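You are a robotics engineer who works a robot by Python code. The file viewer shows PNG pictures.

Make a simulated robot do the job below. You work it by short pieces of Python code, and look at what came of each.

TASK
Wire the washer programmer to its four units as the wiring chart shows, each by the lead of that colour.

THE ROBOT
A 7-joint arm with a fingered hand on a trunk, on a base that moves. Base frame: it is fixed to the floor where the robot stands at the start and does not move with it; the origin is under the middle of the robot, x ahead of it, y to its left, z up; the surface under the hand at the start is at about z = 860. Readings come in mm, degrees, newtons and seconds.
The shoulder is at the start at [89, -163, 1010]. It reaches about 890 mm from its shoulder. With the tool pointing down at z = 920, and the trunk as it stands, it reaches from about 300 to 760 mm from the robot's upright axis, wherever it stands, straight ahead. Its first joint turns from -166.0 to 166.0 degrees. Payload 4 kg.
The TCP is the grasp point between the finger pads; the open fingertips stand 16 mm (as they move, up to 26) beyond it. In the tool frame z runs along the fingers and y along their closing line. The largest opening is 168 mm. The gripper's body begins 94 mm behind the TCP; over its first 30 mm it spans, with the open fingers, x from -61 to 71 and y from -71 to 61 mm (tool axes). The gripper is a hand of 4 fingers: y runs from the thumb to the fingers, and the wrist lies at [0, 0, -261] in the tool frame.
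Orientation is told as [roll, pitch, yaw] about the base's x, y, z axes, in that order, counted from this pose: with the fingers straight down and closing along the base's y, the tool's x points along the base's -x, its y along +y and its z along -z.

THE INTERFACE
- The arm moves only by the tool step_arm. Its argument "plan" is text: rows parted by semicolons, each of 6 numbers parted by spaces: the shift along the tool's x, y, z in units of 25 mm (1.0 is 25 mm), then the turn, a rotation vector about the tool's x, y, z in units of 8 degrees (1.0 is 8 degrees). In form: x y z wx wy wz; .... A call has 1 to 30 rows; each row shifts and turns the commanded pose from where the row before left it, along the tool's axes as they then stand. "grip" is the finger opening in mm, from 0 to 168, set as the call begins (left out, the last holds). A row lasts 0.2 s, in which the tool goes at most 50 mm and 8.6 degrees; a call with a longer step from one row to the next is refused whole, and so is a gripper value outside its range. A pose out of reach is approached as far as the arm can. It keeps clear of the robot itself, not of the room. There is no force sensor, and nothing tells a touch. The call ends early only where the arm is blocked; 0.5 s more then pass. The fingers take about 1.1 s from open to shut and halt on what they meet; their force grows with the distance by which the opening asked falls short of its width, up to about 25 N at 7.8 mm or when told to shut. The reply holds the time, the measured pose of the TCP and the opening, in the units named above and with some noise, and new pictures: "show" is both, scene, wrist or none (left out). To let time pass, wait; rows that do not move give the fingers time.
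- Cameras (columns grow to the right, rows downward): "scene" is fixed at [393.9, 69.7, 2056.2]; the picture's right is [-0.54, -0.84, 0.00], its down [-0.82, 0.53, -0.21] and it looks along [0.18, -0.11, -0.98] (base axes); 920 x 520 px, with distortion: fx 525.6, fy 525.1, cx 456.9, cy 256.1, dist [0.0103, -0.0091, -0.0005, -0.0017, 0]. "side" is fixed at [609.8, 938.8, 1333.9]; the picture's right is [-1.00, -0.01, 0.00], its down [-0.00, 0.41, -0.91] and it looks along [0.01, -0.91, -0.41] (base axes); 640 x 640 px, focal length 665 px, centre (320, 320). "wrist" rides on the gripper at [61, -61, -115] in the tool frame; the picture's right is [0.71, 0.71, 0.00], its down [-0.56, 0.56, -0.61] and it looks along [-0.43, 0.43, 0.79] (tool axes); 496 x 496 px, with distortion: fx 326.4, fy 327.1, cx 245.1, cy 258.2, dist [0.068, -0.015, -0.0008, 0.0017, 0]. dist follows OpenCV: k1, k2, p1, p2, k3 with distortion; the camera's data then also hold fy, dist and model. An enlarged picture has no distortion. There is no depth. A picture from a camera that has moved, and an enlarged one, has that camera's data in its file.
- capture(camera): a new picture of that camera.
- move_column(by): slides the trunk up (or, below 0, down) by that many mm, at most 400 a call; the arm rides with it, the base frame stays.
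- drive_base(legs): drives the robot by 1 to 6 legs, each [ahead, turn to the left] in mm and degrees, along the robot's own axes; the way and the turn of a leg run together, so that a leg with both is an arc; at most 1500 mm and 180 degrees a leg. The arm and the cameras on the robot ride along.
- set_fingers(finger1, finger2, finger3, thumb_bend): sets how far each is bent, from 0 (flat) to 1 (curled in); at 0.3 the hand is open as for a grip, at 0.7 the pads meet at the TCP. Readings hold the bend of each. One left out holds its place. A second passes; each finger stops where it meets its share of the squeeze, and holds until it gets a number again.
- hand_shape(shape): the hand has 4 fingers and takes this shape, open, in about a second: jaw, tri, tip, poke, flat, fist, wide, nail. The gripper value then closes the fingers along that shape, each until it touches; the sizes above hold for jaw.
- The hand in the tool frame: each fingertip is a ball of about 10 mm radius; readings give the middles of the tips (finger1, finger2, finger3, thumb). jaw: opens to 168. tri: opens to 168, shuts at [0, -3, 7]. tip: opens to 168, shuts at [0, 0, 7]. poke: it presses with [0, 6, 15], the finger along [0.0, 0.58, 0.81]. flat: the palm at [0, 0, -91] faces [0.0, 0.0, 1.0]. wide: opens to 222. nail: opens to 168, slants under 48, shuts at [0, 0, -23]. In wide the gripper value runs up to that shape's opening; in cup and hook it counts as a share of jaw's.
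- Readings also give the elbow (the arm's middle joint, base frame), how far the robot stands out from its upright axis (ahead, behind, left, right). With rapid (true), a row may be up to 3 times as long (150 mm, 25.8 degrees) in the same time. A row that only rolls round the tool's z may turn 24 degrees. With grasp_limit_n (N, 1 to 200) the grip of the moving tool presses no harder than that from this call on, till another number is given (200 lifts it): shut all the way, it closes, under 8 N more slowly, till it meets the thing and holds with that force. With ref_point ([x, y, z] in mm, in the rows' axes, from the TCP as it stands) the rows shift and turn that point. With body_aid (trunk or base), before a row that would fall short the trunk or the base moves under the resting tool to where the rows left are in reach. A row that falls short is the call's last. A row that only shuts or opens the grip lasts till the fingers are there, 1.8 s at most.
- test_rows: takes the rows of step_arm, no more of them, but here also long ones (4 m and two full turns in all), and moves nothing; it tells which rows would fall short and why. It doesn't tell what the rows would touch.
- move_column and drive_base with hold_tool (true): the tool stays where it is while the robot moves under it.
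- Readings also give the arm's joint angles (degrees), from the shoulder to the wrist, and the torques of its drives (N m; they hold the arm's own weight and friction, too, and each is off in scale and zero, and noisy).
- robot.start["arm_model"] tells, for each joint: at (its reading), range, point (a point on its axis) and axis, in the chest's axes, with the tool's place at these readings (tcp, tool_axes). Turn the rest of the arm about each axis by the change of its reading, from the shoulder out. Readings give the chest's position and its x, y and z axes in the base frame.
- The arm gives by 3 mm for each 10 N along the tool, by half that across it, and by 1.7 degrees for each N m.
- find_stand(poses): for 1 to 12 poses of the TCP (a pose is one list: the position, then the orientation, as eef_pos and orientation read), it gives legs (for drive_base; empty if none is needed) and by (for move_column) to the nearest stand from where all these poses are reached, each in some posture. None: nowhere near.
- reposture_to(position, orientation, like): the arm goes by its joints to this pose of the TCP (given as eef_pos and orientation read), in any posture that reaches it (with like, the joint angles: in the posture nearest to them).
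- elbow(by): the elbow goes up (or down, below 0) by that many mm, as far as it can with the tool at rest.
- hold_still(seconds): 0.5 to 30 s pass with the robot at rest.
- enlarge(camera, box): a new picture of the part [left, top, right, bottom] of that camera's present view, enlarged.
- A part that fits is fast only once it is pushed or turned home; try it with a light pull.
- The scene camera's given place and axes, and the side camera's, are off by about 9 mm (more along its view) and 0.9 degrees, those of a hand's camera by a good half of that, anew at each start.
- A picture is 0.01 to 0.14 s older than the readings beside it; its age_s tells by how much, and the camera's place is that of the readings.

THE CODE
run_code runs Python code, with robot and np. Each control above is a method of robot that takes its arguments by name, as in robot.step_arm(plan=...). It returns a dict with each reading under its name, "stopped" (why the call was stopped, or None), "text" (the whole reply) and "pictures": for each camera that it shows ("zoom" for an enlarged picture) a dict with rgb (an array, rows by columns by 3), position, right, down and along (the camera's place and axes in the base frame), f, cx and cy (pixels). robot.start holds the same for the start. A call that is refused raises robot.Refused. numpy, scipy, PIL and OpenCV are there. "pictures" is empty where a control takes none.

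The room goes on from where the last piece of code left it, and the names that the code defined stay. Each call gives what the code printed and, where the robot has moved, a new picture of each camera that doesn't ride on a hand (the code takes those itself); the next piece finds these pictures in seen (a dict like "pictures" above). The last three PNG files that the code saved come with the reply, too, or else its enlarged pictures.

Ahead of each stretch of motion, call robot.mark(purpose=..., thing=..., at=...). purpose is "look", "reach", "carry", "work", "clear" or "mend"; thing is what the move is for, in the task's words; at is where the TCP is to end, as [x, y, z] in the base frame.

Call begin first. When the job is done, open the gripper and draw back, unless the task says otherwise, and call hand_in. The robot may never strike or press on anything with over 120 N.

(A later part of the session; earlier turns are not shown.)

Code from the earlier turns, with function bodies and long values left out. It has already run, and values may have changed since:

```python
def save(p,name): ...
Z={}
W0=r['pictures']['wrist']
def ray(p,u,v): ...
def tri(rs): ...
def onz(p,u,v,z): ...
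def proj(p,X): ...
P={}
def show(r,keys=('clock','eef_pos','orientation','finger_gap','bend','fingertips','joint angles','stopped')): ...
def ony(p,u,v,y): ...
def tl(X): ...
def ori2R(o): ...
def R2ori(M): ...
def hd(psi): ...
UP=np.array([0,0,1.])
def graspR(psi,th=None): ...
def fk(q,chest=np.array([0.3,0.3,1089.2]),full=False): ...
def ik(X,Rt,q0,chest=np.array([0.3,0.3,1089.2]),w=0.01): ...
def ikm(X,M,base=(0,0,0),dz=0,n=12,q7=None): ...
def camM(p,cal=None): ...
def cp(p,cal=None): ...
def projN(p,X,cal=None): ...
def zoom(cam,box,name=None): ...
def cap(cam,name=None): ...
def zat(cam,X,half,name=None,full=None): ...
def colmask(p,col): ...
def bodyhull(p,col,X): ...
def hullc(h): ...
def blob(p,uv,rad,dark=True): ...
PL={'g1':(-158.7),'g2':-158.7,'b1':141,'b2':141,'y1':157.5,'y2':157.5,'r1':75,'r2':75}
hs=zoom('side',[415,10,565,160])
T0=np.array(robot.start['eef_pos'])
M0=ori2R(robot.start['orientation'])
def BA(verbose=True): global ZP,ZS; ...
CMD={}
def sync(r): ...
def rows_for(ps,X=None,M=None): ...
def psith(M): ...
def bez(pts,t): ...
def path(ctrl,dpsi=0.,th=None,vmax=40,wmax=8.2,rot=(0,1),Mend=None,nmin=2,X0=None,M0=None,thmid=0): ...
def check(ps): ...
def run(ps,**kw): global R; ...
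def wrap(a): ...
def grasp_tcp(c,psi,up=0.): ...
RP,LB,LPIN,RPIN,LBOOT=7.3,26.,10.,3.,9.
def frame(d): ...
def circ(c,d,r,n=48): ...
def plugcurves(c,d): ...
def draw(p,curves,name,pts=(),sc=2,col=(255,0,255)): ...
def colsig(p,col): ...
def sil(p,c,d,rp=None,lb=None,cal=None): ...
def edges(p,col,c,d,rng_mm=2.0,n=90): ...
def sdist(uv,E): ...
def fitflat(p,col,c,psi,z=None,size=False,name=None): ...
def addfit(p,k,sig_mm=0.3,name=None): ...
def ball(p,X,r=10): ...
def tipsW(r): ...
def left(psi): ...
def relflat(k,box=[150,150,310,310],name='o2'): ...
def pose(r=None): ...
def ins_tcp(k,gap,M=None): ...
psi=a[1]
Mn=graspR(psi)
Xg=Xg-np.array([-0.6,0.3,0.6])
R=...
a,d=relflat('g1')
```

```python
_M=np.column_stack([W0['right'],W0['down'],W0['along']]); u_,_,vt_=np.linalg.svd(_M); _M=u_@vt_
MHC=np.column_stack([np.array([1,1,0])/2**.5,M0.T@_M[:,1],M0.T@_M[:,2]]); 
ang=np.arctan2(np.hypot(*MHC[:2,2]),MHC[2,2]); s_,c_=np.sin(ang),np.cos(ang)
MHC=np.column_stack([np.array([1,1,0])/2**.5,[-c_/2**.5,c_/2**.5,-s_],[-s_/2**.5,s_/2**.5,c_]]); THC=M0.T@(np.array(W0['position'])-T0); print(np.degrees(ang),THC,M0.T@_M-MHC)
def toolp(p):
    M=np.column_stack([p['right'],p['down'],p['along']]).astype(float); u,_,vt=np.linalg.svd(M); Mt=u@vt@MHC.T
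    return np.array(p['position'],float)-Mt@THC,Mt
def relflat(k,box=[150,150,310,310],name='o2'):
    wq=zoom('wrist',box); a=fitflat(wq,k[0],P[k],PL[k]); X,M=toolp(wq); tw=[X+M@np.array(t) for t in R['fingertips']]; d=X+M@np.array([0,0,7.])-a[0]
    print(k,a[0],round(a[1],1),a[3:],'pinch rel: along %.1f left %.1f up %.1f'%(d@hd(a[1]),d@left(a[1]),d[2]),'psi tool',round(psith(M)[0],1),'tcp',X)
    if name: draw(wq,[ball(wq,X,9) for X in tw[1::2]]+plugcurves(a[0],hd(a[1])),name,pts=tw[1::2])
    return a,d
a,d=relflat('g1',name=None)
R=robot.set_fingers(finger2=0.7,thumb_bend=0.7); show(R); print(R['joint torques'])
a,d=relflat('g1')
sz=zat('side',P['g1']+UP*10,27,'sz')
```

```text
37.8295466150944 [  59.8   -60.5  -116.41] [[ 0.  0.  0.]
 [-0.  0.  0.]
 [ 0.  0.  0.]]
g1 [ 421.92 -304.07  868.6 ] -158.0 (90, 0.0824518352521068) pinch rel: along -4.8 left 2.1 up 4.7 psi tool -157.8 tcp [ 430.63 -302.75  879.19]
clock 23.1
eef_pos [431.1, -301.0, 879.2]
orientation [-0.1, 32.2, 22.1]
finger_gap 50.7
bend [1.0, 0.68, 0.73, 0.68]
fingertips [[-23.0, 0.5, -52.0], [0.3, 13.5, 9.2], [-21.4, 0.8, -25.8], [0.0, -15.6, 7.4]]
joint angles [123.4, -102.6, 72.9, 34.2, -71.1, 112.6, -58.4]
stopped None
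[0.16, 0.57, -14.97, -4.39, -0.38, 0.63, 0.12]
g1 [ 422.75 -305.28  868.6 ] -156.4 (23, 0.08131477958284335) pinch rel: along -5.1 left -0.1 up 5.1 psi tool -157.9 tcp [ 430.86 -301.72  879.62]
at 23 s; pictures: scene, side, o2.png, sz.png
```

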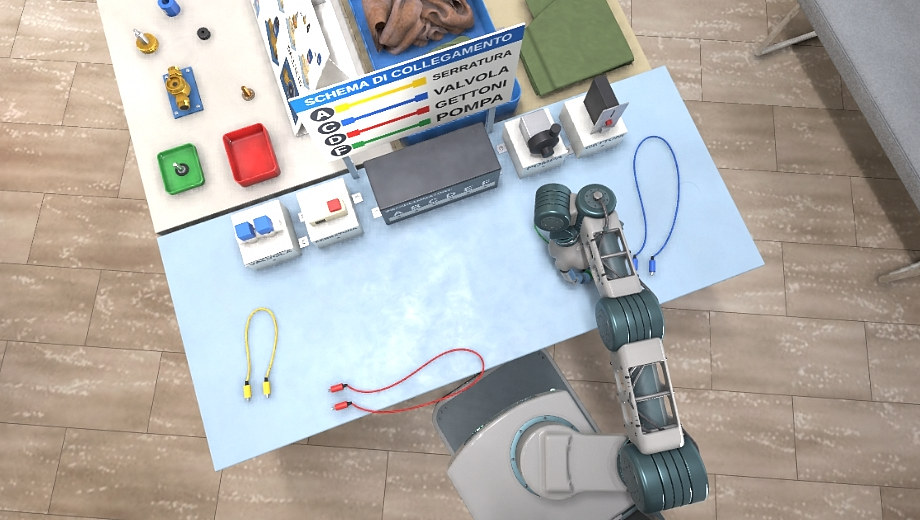

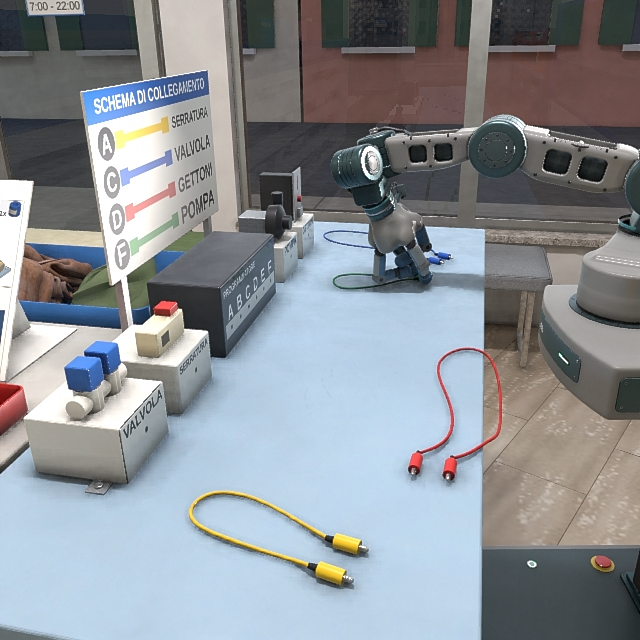

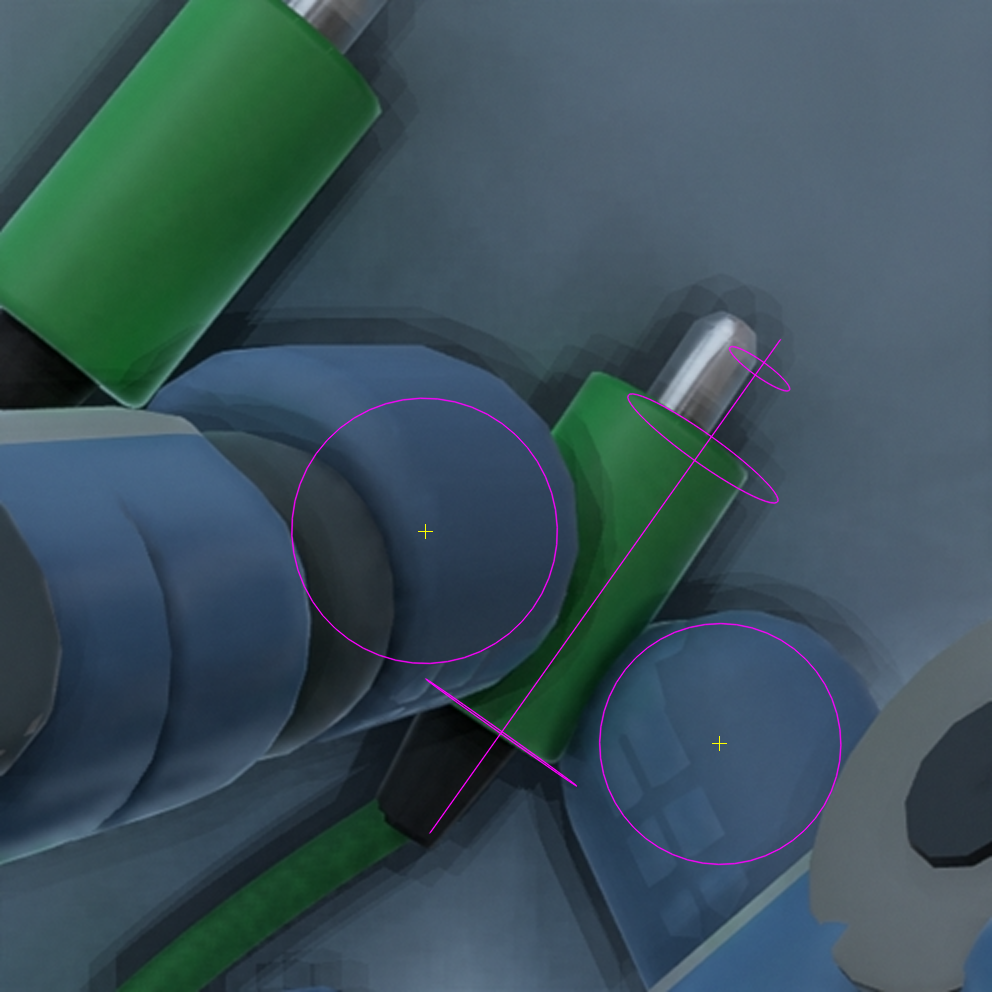

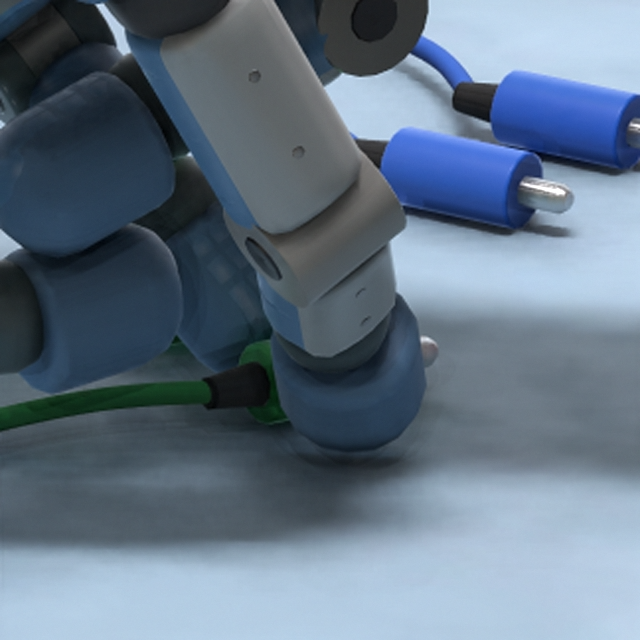

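```python
THC=np.array([61.,-61,-115])
wq0=zoom('wrist',[150,150,310,310],'o1')
robot.mark(purpose='carry',thing='green lead, first plug to POMPA',at=[float(v) for v in ins_tcp('POM',-LPIN)])
run([(CMD['X']+UP*h,CMD['M']) for h in(3,8,16,26)]); print(R['fingertips'],R['bend'],R['joint torques'])
wq=zoom('wrist',[150,150,310,310],'o2')
sz=zat('side',P['g1']+UP*22,35,'sz')
```

```text
t 24.7 pos [429.7, -300.9, 902.8] err [-1.5, -0.27, 0.0] [-0.23, 0.12, -0.04] q [122.9, -102.3, 68.2, 38.1, -69.4, 112.8, -60.0] stopped None
[[-23.0, 0.5, -52.0], [0.1, 6.9, 8.8], [-21.4, 0.8, -25.8], [-0.1, -10.1, 6.8]] [1.0, 0.7, 0.73, 0.7] [0.19, 0.77, -16.64, -4.2, -0.29, 1.27, 0.05]
at 25 s; pictures: scene, side, o1.png, o2.png, sz.png
```

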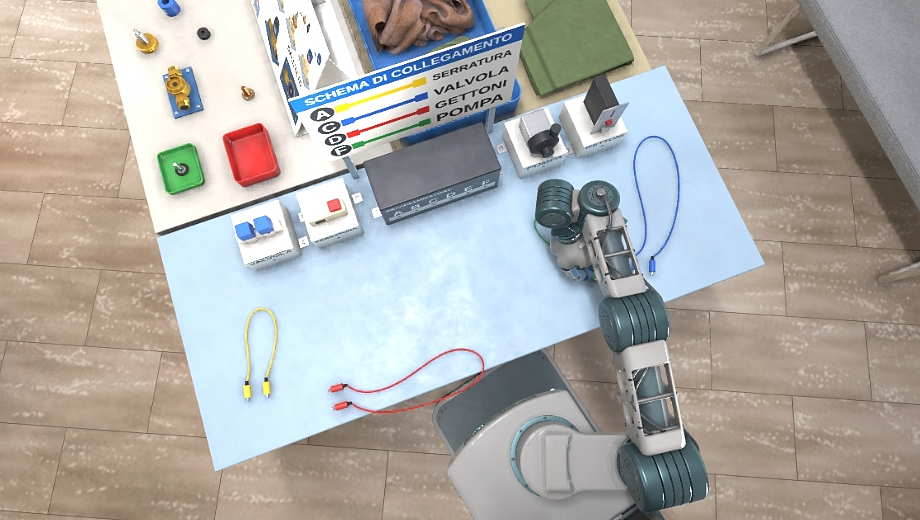

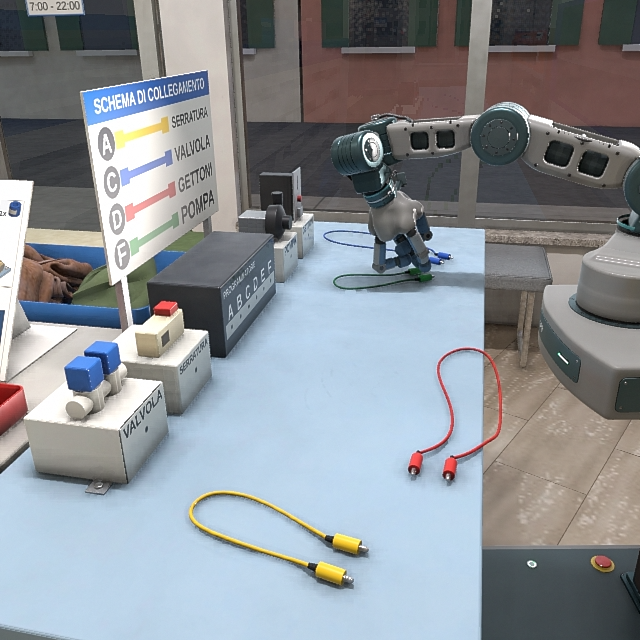

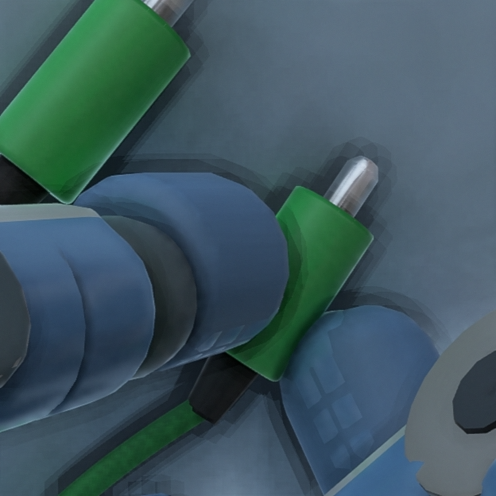

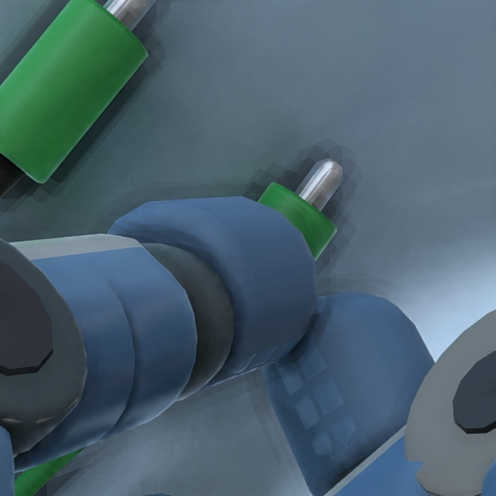

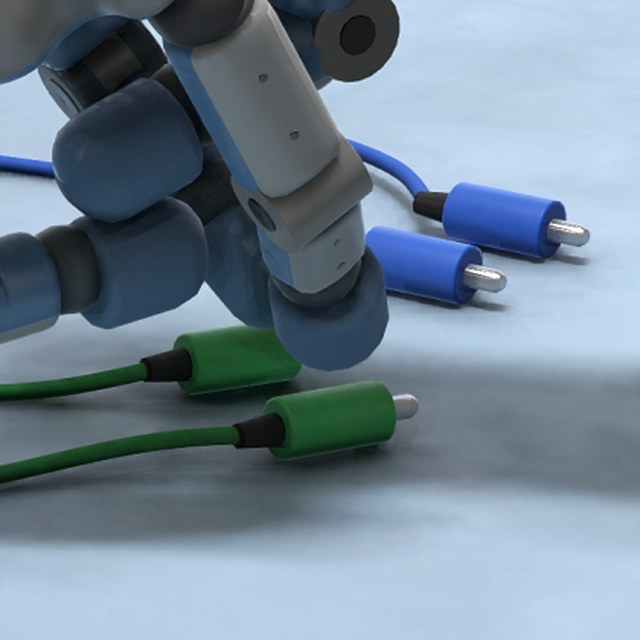

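```python
robot.mark(purpose='mend',thing='green lead, first plug (grip anew, lightly)',at=[431.,-302.,878.])
R=robot.set_fingers(finger2=0.655,thumb_bend=0.655); print(R['fingertips'])
P['g1']=np.array([422.5,-306.,ZP])
wq=zoom('wrist',[130,130,290,290]); 
a,d=relflat('g1',[130,130,290,290]); P['g1']=a[0].copy(); PL['g1']=a[1]
print(CMD['X'],psith(CMD['M']))
cs=zat('scene',P['g1'],25,'cs')
```

```text
[[-23.0, 0.5, -52.0], [0.0, 20.8, 7.9], [-21.4, 0.8, -25.8], [-0.2, -20.4, 6.6]]
g1 [ 421.   -303.98  868.6 ] -156.4 (60, 0.0696694181998216) pinch rel: along -7.9 left 1.1 up 29.3 psi tool -157.8 tcp [ 432.13 -300.4   903.88]
[ 431.2  -300.63  902.8 ] (np.float64(-157.75674937308582), np.float64(32.00031191321307))
at 26 s; pictures: scene, side, o2.png, cs.png
```

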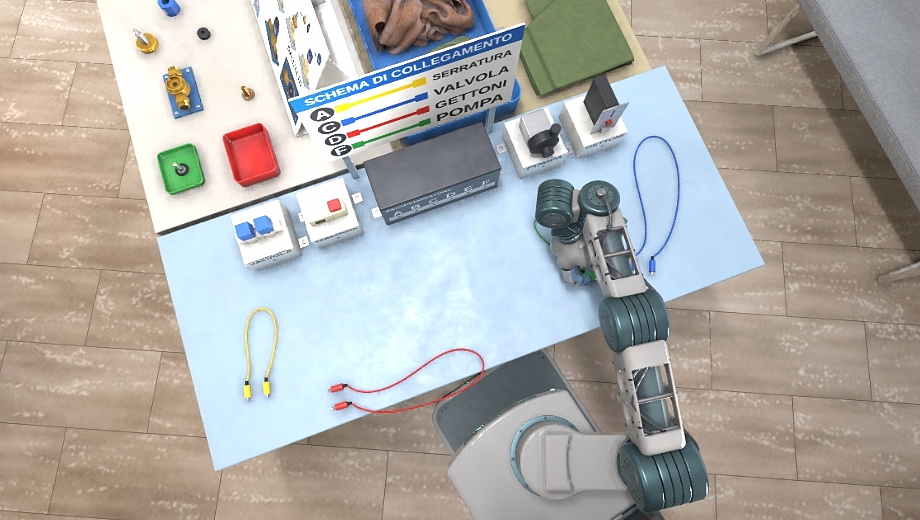

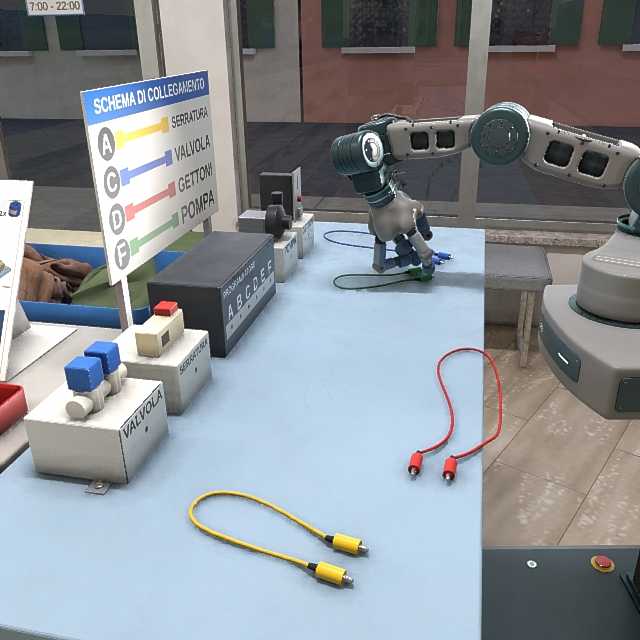

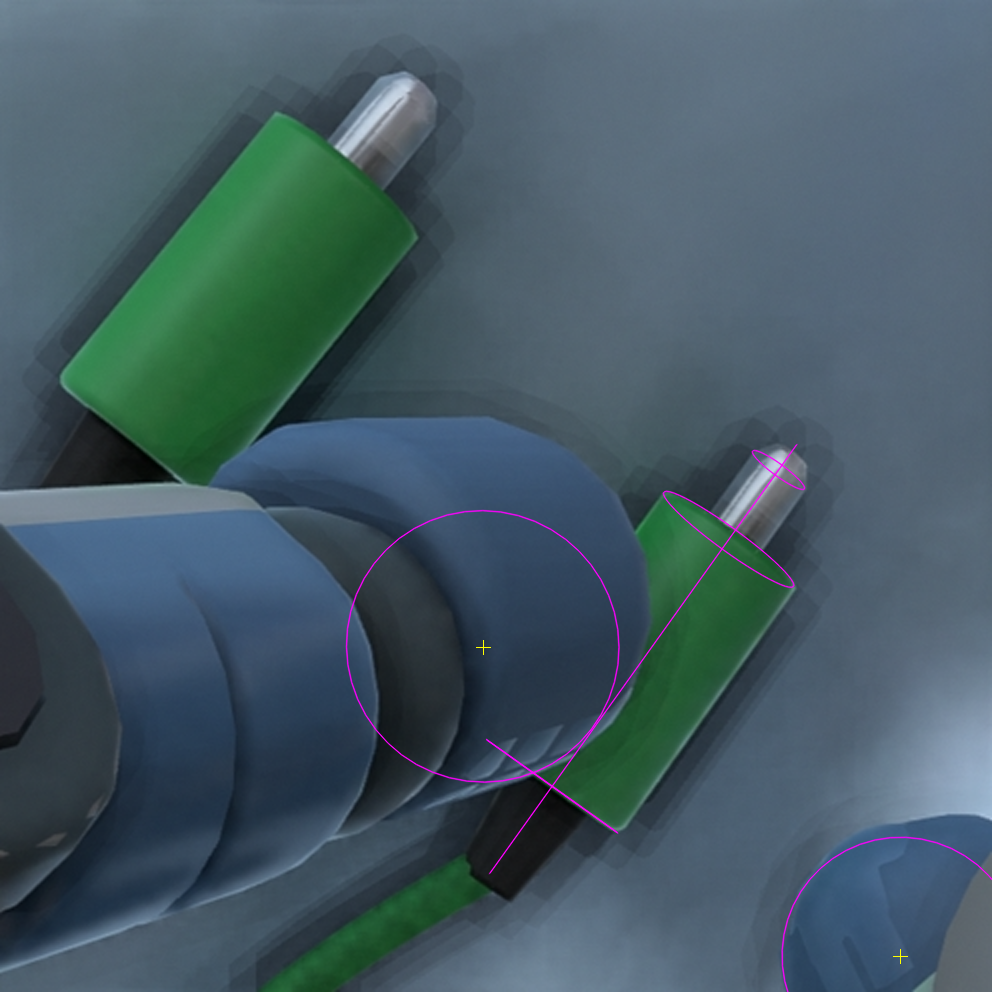

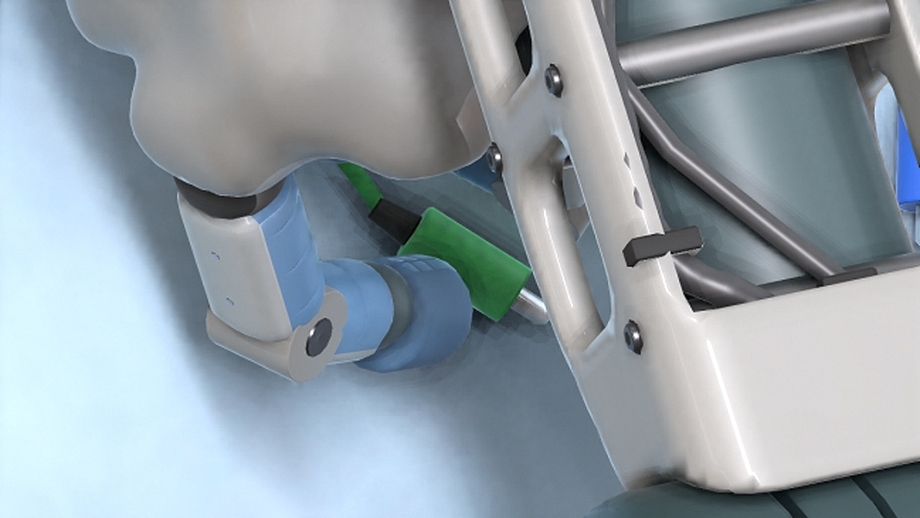

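```python
for i in range(4):
    r=robot.capture(camera='wrist'); p=r['pictures']['wrist']; print({k:r[k] for k in r if k in('clock','eef_pos','orientation')},toolp(p)[0],R2ori(toolp(p)[1]),p['position'])
print(R['eef_pos'],R['orientation'],fk(R['joint angles'],np.array([0,0,0]))[0],R['chest position'],R['robot x, y, heading'])
print(r['text'])
```

```text
{} [ 432.13 -300.4   903.88] [-0.11 32.14 22.12] [ 463.9 -353.1 1033.8]
{} [ 432.13 -300.4   903.88] [-0.11 32.14 22.12] [ 463.9 -353.1 1033.8]
{} [ 432.13 -300.4   903.88] [-0.11 32.14 22.12] [ 463.9 -353.1 1033.8]
{} [ 432.13 -300.4   903.88] [-0.11 32.14 22.12] [ 463.9 -353.1 1033.8]
[429.5, -301.2, 902.8] [-0.2, 32.2, 22.1] [ 329.77 -300.87 -188.85] [99.0, -0.8, 1092.0] [99.8, 1.2, 0.0]
taken
at 26 s; pictures: none, as the robot has not moved
```

```python
T0p,M0p=toolp(W0); ft=[T0p+M0p@np.array(t) for t in [[93.3,0,7.2],[0,93.3,7.2],[-93.3,0,7.2],[0,-93.3,7.2]]]
KN=[(hs,ft[2],(94,557),5),(hs,ft[1],(351,588),5),(hs,ft[0],(513,551),5),(hs,ft[3],(260,522),5),(Z['h2'],ft[2],(113,92),10),(Z['h2'],ft[1],(72,402),10),(Z['h2'],ft[0],(408,480),10)]
KN+=[(W0,ft[1],(364,351.5),1.5),(W0,ft[2],(127.5,351),1.5)]
g1now=P['g1'].copy(); P['g1']=np.array([420,-308.1,868.6])
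BA(); P['g1']=g1now
a,d=relflat('g1',[150,150,330,330]); P['g1']=a[0].copy(); PL['g1']=a[1]
```

```text
scene [0.39, -0.11, 0.07] [ 0.86 -3.86  9.27]
side [0.17, -0.14, 0.7] [-1.71  0.4   3.24]
wrist [0.08, -0.26, 0.19] [ 0.89 -6.44  4.6 ]
A [762.74  -7.97 900.51] [1.35 1.63 1.38]
B [753.71 -48.76 900.52] [1.3  1.55 1.38]
C [744.73 -89.56 900.55] [1.25 1.49 1.38]
D [ 735.78 -130.37  900.52] [1.2  1.43 1.38]
E [ 726.75 -171.08  900.55] [1.16 1.38 1.38]
F [ 717.84 -212.15  900.49] [1.14 1.34 1.38]
GET [ 654.64 -499.    900.52] [1.18 1.34 1.38]
POM [ 686.74 -353.14  900.52] [1.09 1.22 1.37]
SER [793.74 132.89 900.51] [1.58 1.91 1.38]
VAL [825.8  278.57 900.52] [1.86 2.26 1.38]
b1 [ 384.93 -404.84  869.05] [0.64 0.89 0.8 ]
b2 [ 360.38 -436.76  868.93] [0.69 0.93 0.82]
g1 [ 420.98 -307.24  868.96] [0.64 0.87 0.83]
g2 [ 434.4  -343.16  868.86] [0.6  0.81 0.84]
r1 [512.82 304.86 868.94] [1.66 1.94 0.85]
r2 [475.23 315.3  868.98] [1.69 1.93 0.84]
y1 [611.04 471.34 869.  ] [2.06 2.49 0.87]
y2 [595.   433.06 868.87] [1.96 2.37 0.87]
zplug 868.9 0.8 zsock 900.5 rms 0.37
g1 [ 422.08 -303.12  868.95] -156.6 (59, 0.08575174390335735) pinch rel: along -6.6 left 1.4 up 29.0 psi tool -157.8 tcp [ 432.13 -300.4   903.88]
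at 26 s; pictures: o2.png
```

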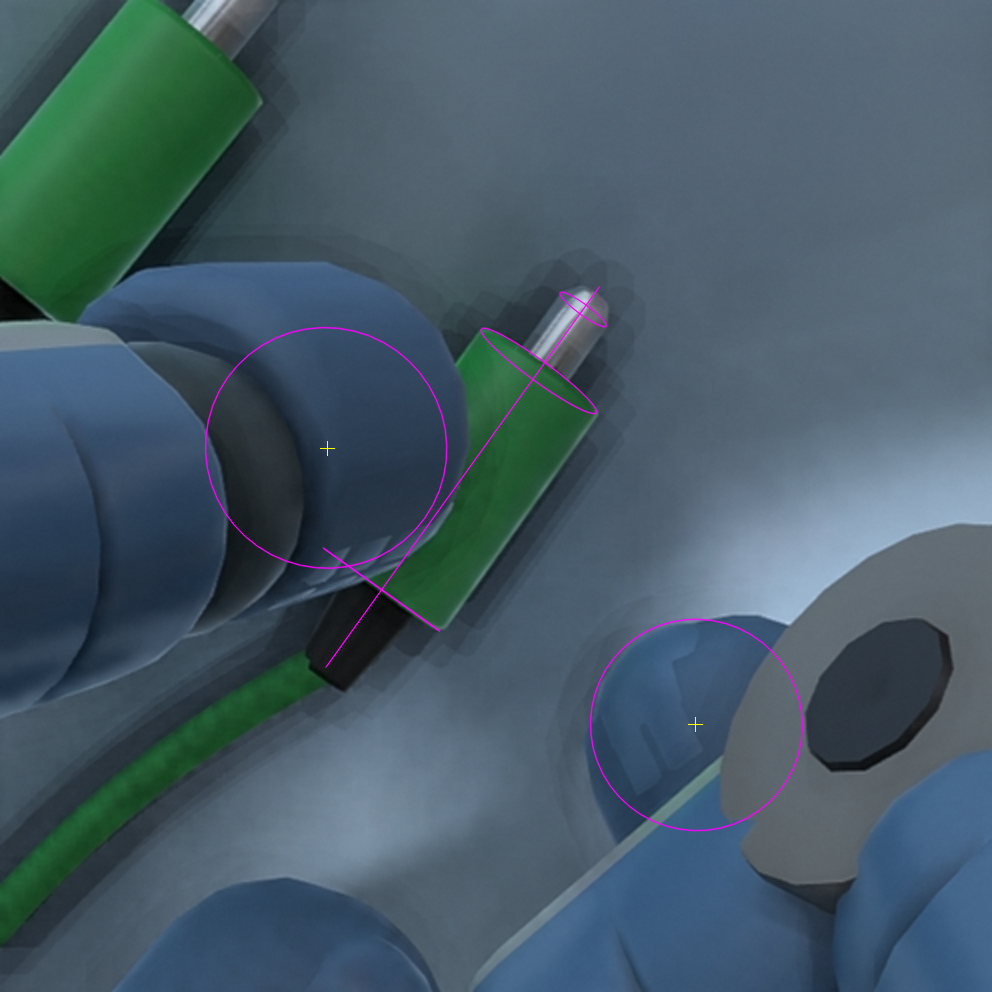

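```python
psi=PL['g1']; Mn=graspR(psi)
Xg=CMD['X']+hd(psi)*(6.6-4.3)-left(psi)*1.4; Xg[2]=875.8
run([(Xg+UP*14,Mn),(Xg+UP*4,Mn),(Xg,Mn)],grasp_limit_n=2); print(R['fingertips'],R['joint torques'])
a,d=relflat('g1')
sz=zat('side',P['g1']+UP*10,27,'sz')
```

```text
t 27.2 pos [427.8, -299.4, 878.2] err [-0.73, 0.86, 2.4] [-0.23, 0.12, 0.18] q [125.1, -104.3, 72.7, 34.0, -71.9, 113.1, -58.9] stopped None
[[-23.0, 0.5, -52.0], [0.1, 20.3, 6.0], [-21.4, 0.8, -25.8], [-0.2, -20.4, 6.6]] [0.03, -0.35, -15.23, -4.37, -0.32, 0.5, 0.09]
g1 [ 421.39 -304.57  868.95] -156.5 (90, 0.08341896512453627) pinch rel: along -3.6 left -0.2 up 4.1 psi tool -156.5 tcp [ 428.   -301.5   879.02]
at 27 s; pictures: scene, side, o2.png, sz.png
```

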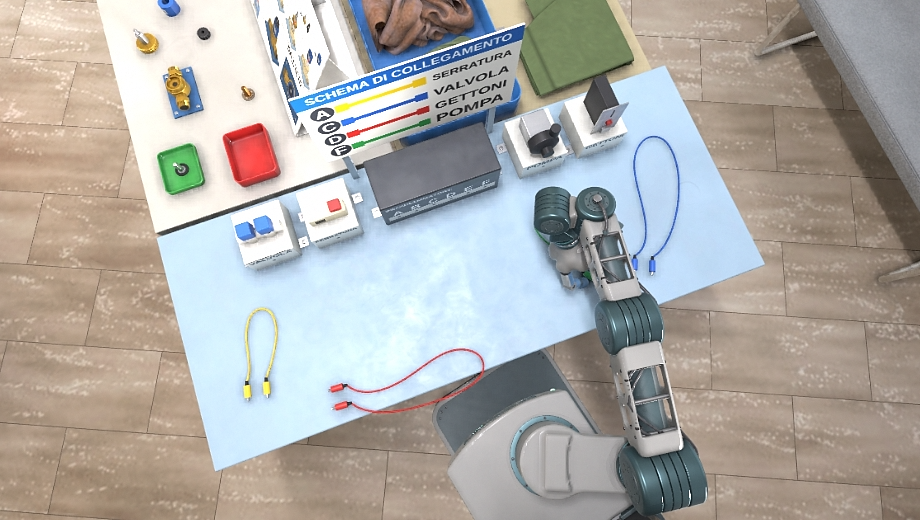

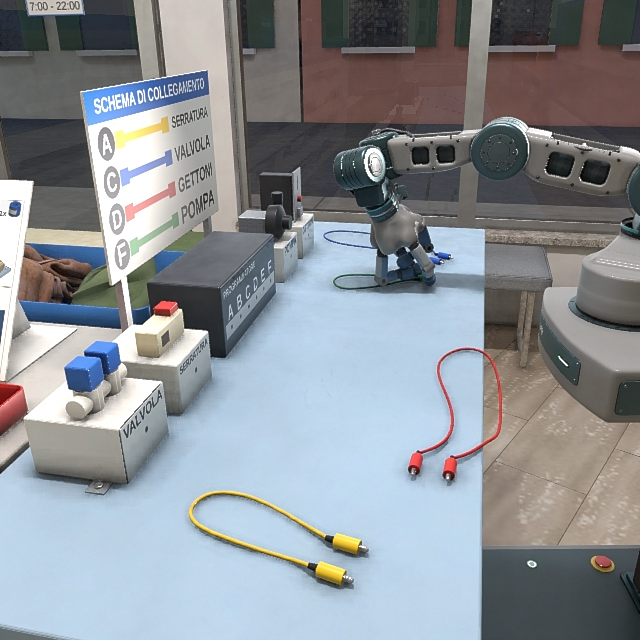

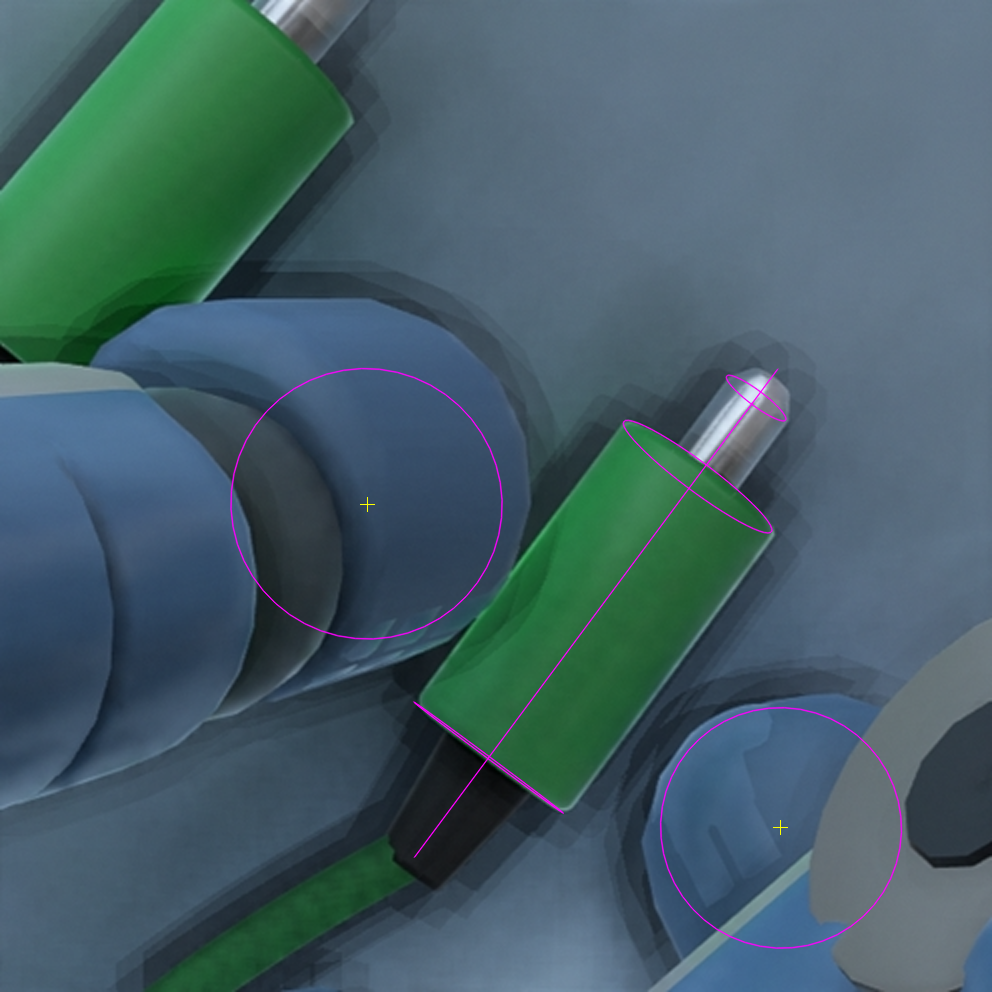

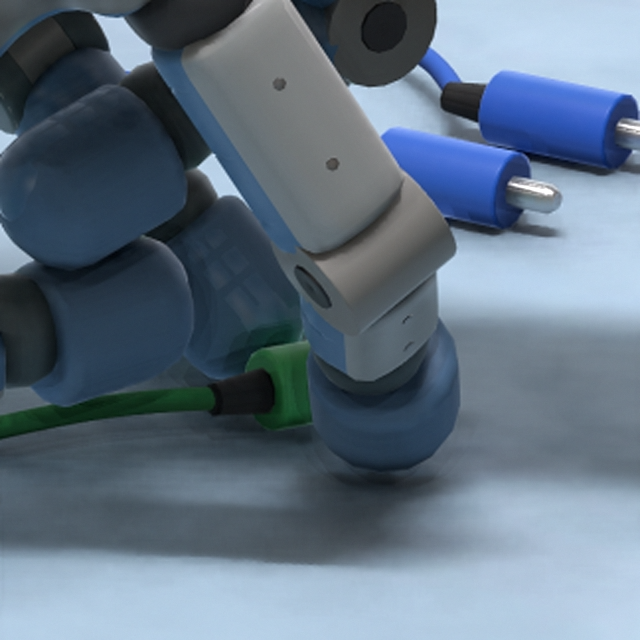

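```python
run([(CMD['X']+UP*1.2,CMD['M'])]); print(R['fingertips'],R['joint torques'])
a,d=relflat('g1',name=None)
R=robot.set_fingers(finger2=0.7,thumb_bend=0.7); show(R); print(R['joint torques'])
a,d=relflat('g1')
```

```text
t 27.4 pos [427.8, -299.5, 878.2] err [-0.73, 0.76, 1.2] [-0.23, 0.12, 0.18] q [125.1, -104.4, 72.8, 34.0, -71.9, 113.1, -58.9] stopped None
[[-23.0, 0.5, -52.0], [0.1, 20.3, 6.0], [-21.4, 0.8, -25.8], [-0.2, -20.4, 6.6]] [-0.21, 0.14, -15.12, -4.33, -0.31, 0.38, 0.11]
g1 [ 421.32 -304.52  868.95] -156.5 (90, 0.08358166964669422) pinch rel: along -3.6 left -0.1 up 4.1 psi tool -156.5 tcp [ 428.   -301.53  879.01]
clock 28.3
eef_pos [427.9, -299.4, 878.2]
orientation [-0.1, 32.2, 23.5]
finger_gap 51.1
bend [1.0, 0.65, 0.73, 0.65]
fingertips [[-23.0, 0.5, -52.0], [0.0, 20.1, 7.2], [-21.4, 0.8, -25.8], [0.1, -19.5, 7.2]]
joint angles [125.1, -104.4, 72.8, 34.0, -71.9, 113.1, -58.9]
stopped None
[-0.23, 0.23, -15.51, -4.14, -0.23, 0.37, 0.11]
g1 [ 421.32 -304.51  868.95] -156.4 (90, 0.08195187680734384) pinch rel: along -3.7 left -0.1 up 4.2 psi tool -156.5 tcp [ 428.07 -301.47  879.04]
at 28 s; pictures: scene, side, o2.png
```

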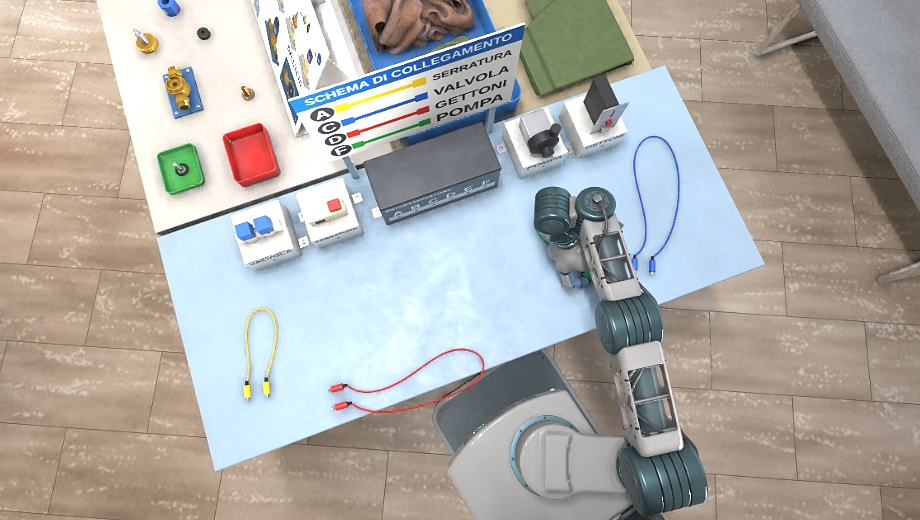

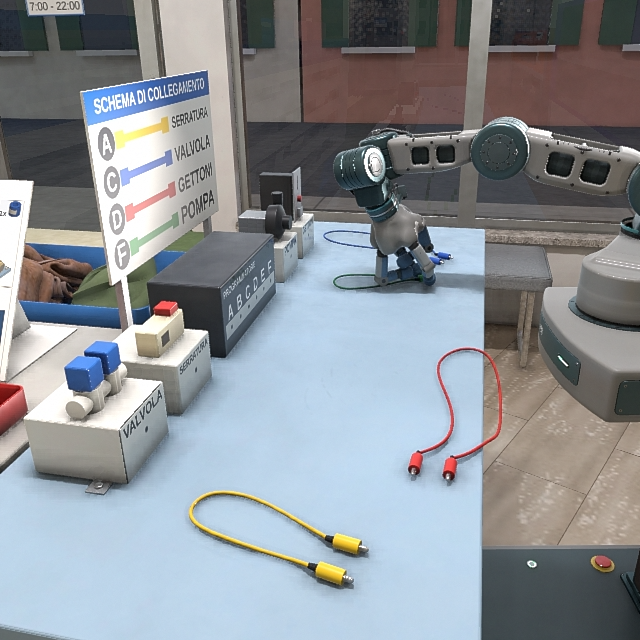

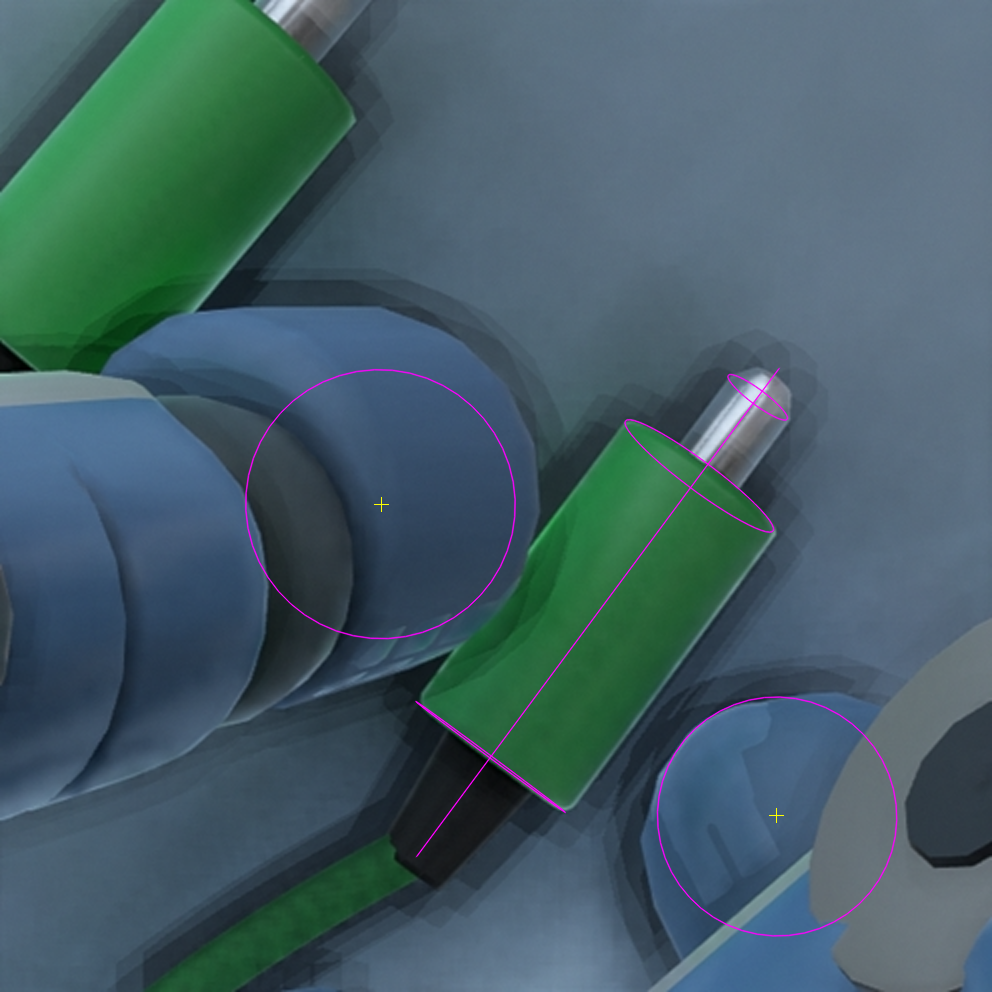

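```python
run([(CMD['X']+UP*1.5,CMD['M'])]); print(R['fingertips'],R['joint torques'])
a,d=relflat('g1',name=None)
R=robot.set_fingers(finger2=0.7,thumb_bend=0.7); show(R); print(R['joint torques'])
a,d=relflat('g1')
```

```text
t 28.9 pos [426.9, -298.9, 877.5] err [-1.63, 1.36, -1.0] [-0.23, 0.12, 0.18] q [125.2, -104.4, 72.5, 34.2, -71.9, 113.0, -58.9] stopped None
[[-23.0, 0.5, -52.0], [0.6, 18.8, 5.5], [-21.4, 0.8, -25.8], [0.1, -19.5, 7.2]] [0.19, -0.04, -16.69, -4.19, -0.07, 1.17, 0.06]
g1 [ 422.11 -303.67  868.95] -156.5 (84, 0.07320370839396359) pinch rel: along -3.9 left 0.0 up 5.4 psi tool -156.5 tcp [ 429.09 -300.67  880.29]
clock 30.2
eef_pos [426.8, -298.9, 877.5]
orientation [-0.2, 32.2, 23.4]
finger_gap 50.1
bend [1.0, 0.67, 0.73, 0.67]
fingertips [[-23.0, 0.5, -52.0], [-0.1, 17.1, 5.6], [-21.4, 0.8, -25.8], [0.2, -16.3, 6.9]]
joint angles [125.2, -104.5, 72.5, 34.2, -71.9, 113.1, -58.9]
stopped None
[-0.26, 0.38, -16.48, -4.3, -0.16, 1.09, 0.07]
g1 [ 422.18 -303.84  868.95] -157.2 (67, 0.07115457561439963) pinch rel: along -3.8 left -0.2 up 5.4 psi tool -156.6 tcp [ 428.98 -300.71  880.27]
at 30 s; pictures: scene, side, o2.png
```

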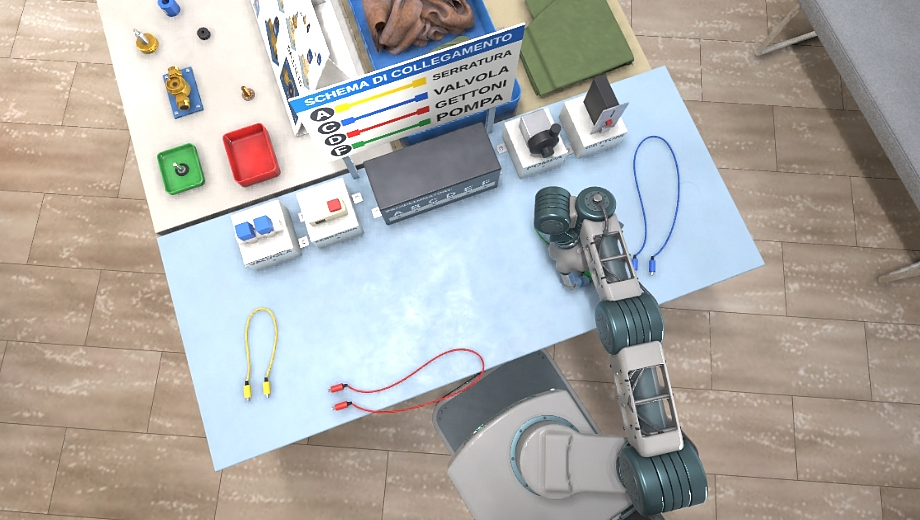

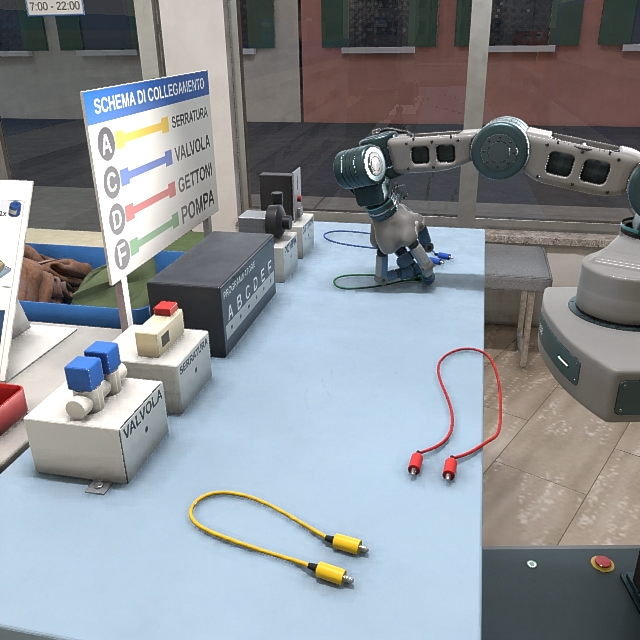

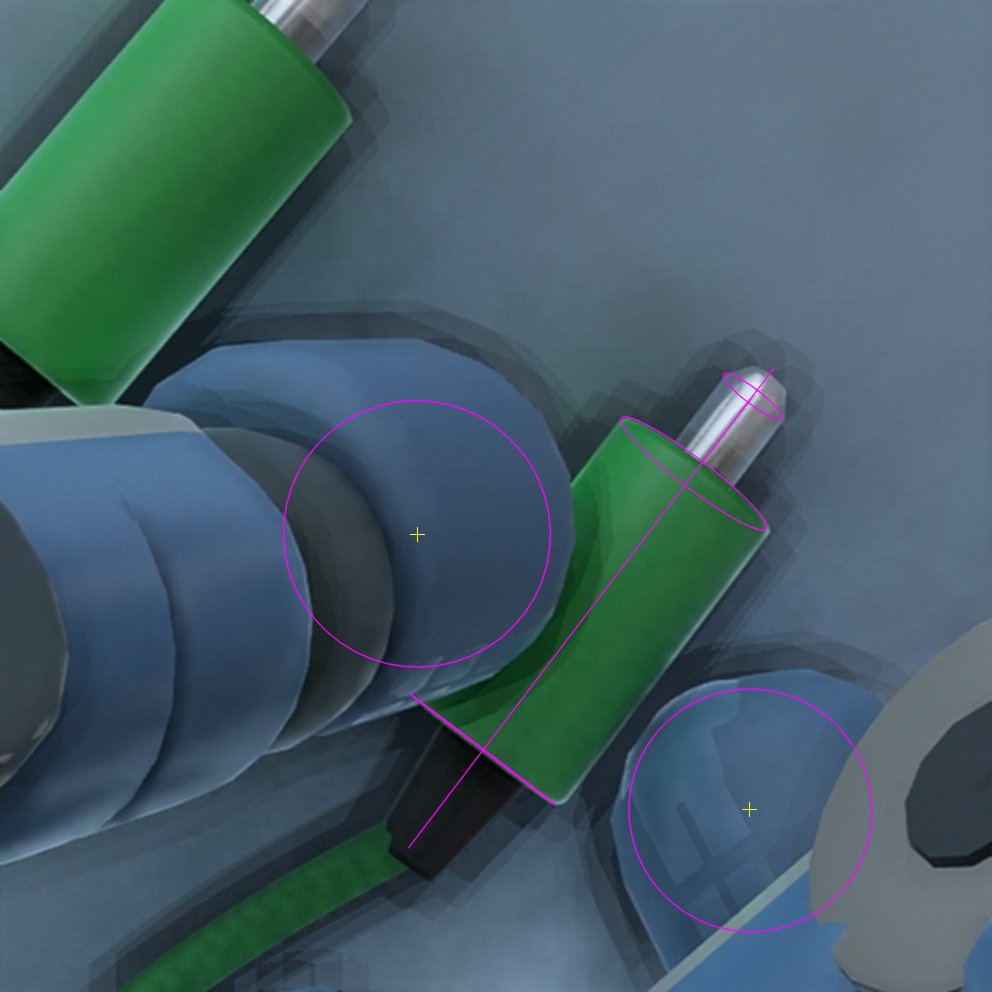

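```python
R=robot.hold_still(seconds=1.2); show(R); print(R['joint torques'])
a,d=relflat('g1')
```

```text
clock 31.5
eef_pos [426.9, -298.9, 877.7]
orientation [-0.2, 32.2, 23.4]
finger_gap 50.1
bend [1.0, 0.67, 0.73, 0.68]
fingertips [[-23.0, 0.5, -52.0], [0.4, 14.5, 7.3], [-21.4, 0.8, -25.8], [-0.1, -12.7, 7.6]]
joint angles [125.2, -104.4, 72.5, 34.2, -71.8, 113.1, -58.9]
stopped None
[-0.21, 0.38, -16.44, -4.18, -0.12, 0.99, 0.05]
g1 [ 421.86 -303.14  868.95] -157.5 (64, 0.05995273383802992) pinch rel: along -3.9 left 0.6 up 5.6 psi tool -156.5 tcp [ 429.1  -300.73  880.46]
at 32 s; pictures: scene, side, o2.png
```

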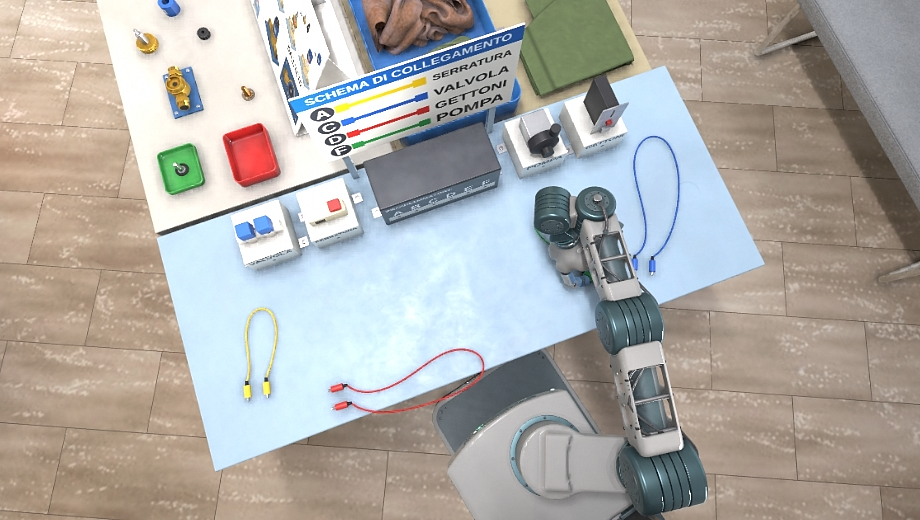

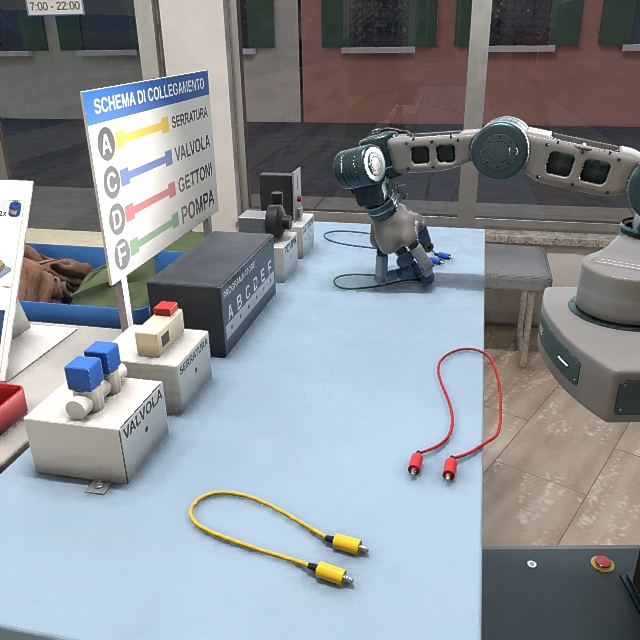

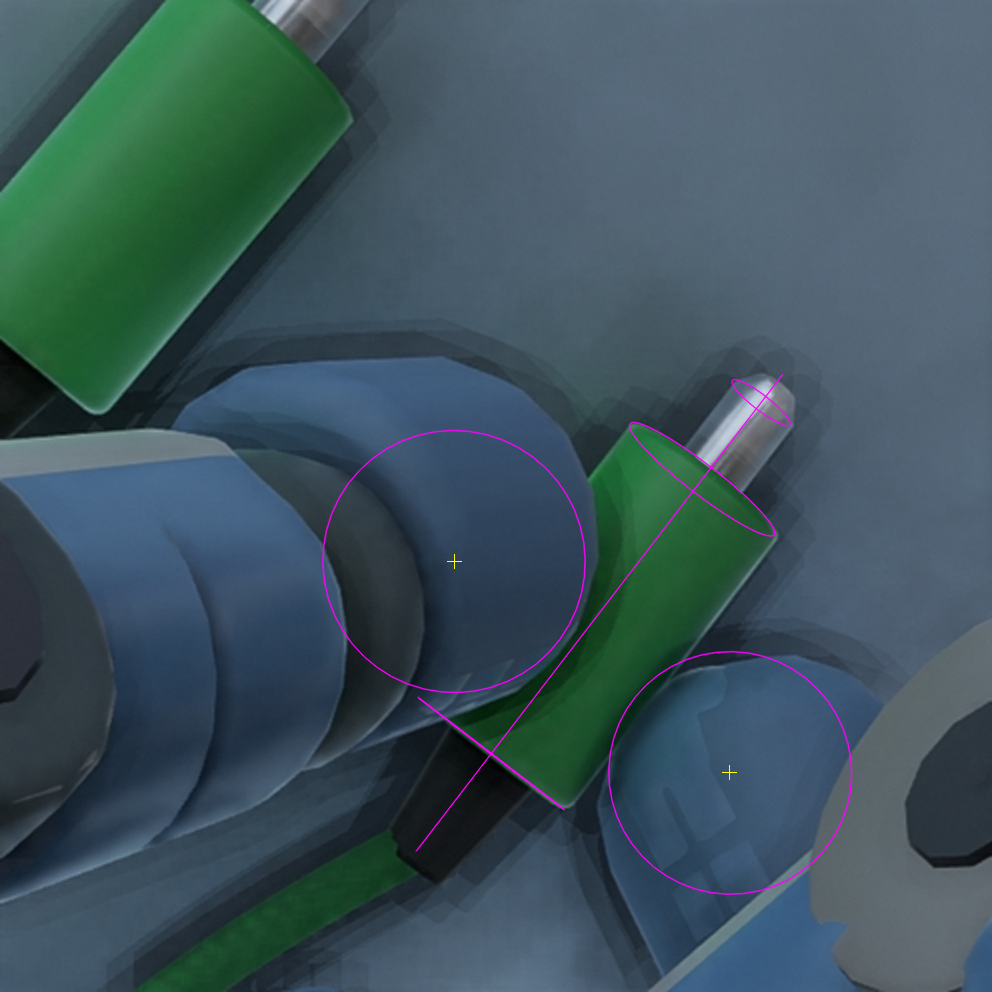

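```python
wq0=zoom('wrist',[190,170,310,290],'o1')
robot.mark(purpose='carry',thing='green lead, first plug to POMPA',at=[float(v) for v in ins_tcp('POM',-LPIN)])
run([(CMD['X']+UP*h,CMD['M']) for h in(2,5,10)]); print(R['fingertips'],R['bend'],R['joint torques'])
wq=zoom('wrist',[190,170,310,290],'o2')
sz=zat('side',P['g1']+UP*10,27,'sz')
```

```text
t 32.6 pos [428.3, -301.5, 888.3] err [-0.23, -1.24, -0.2] [-0.23, 0.12, 0.08] q [124.9, -104.2, 70.6, 35.7, -71.1, 113.2, -59.7] stopped None
[[-23.0, 0.5, -52.0], [0.6, 13.8, 6.2], [-21.4, 0.8, -25.8], [0.0, -9.7, 7.6]] [1.0, 0.68, 0.73, 0.7] [-0.36, 0.63, -16.34, -4.25, -0.05, 1.13, 0.07]
at 33 s; pictures: scene, side, o1.png, o2.png, sz.png
```

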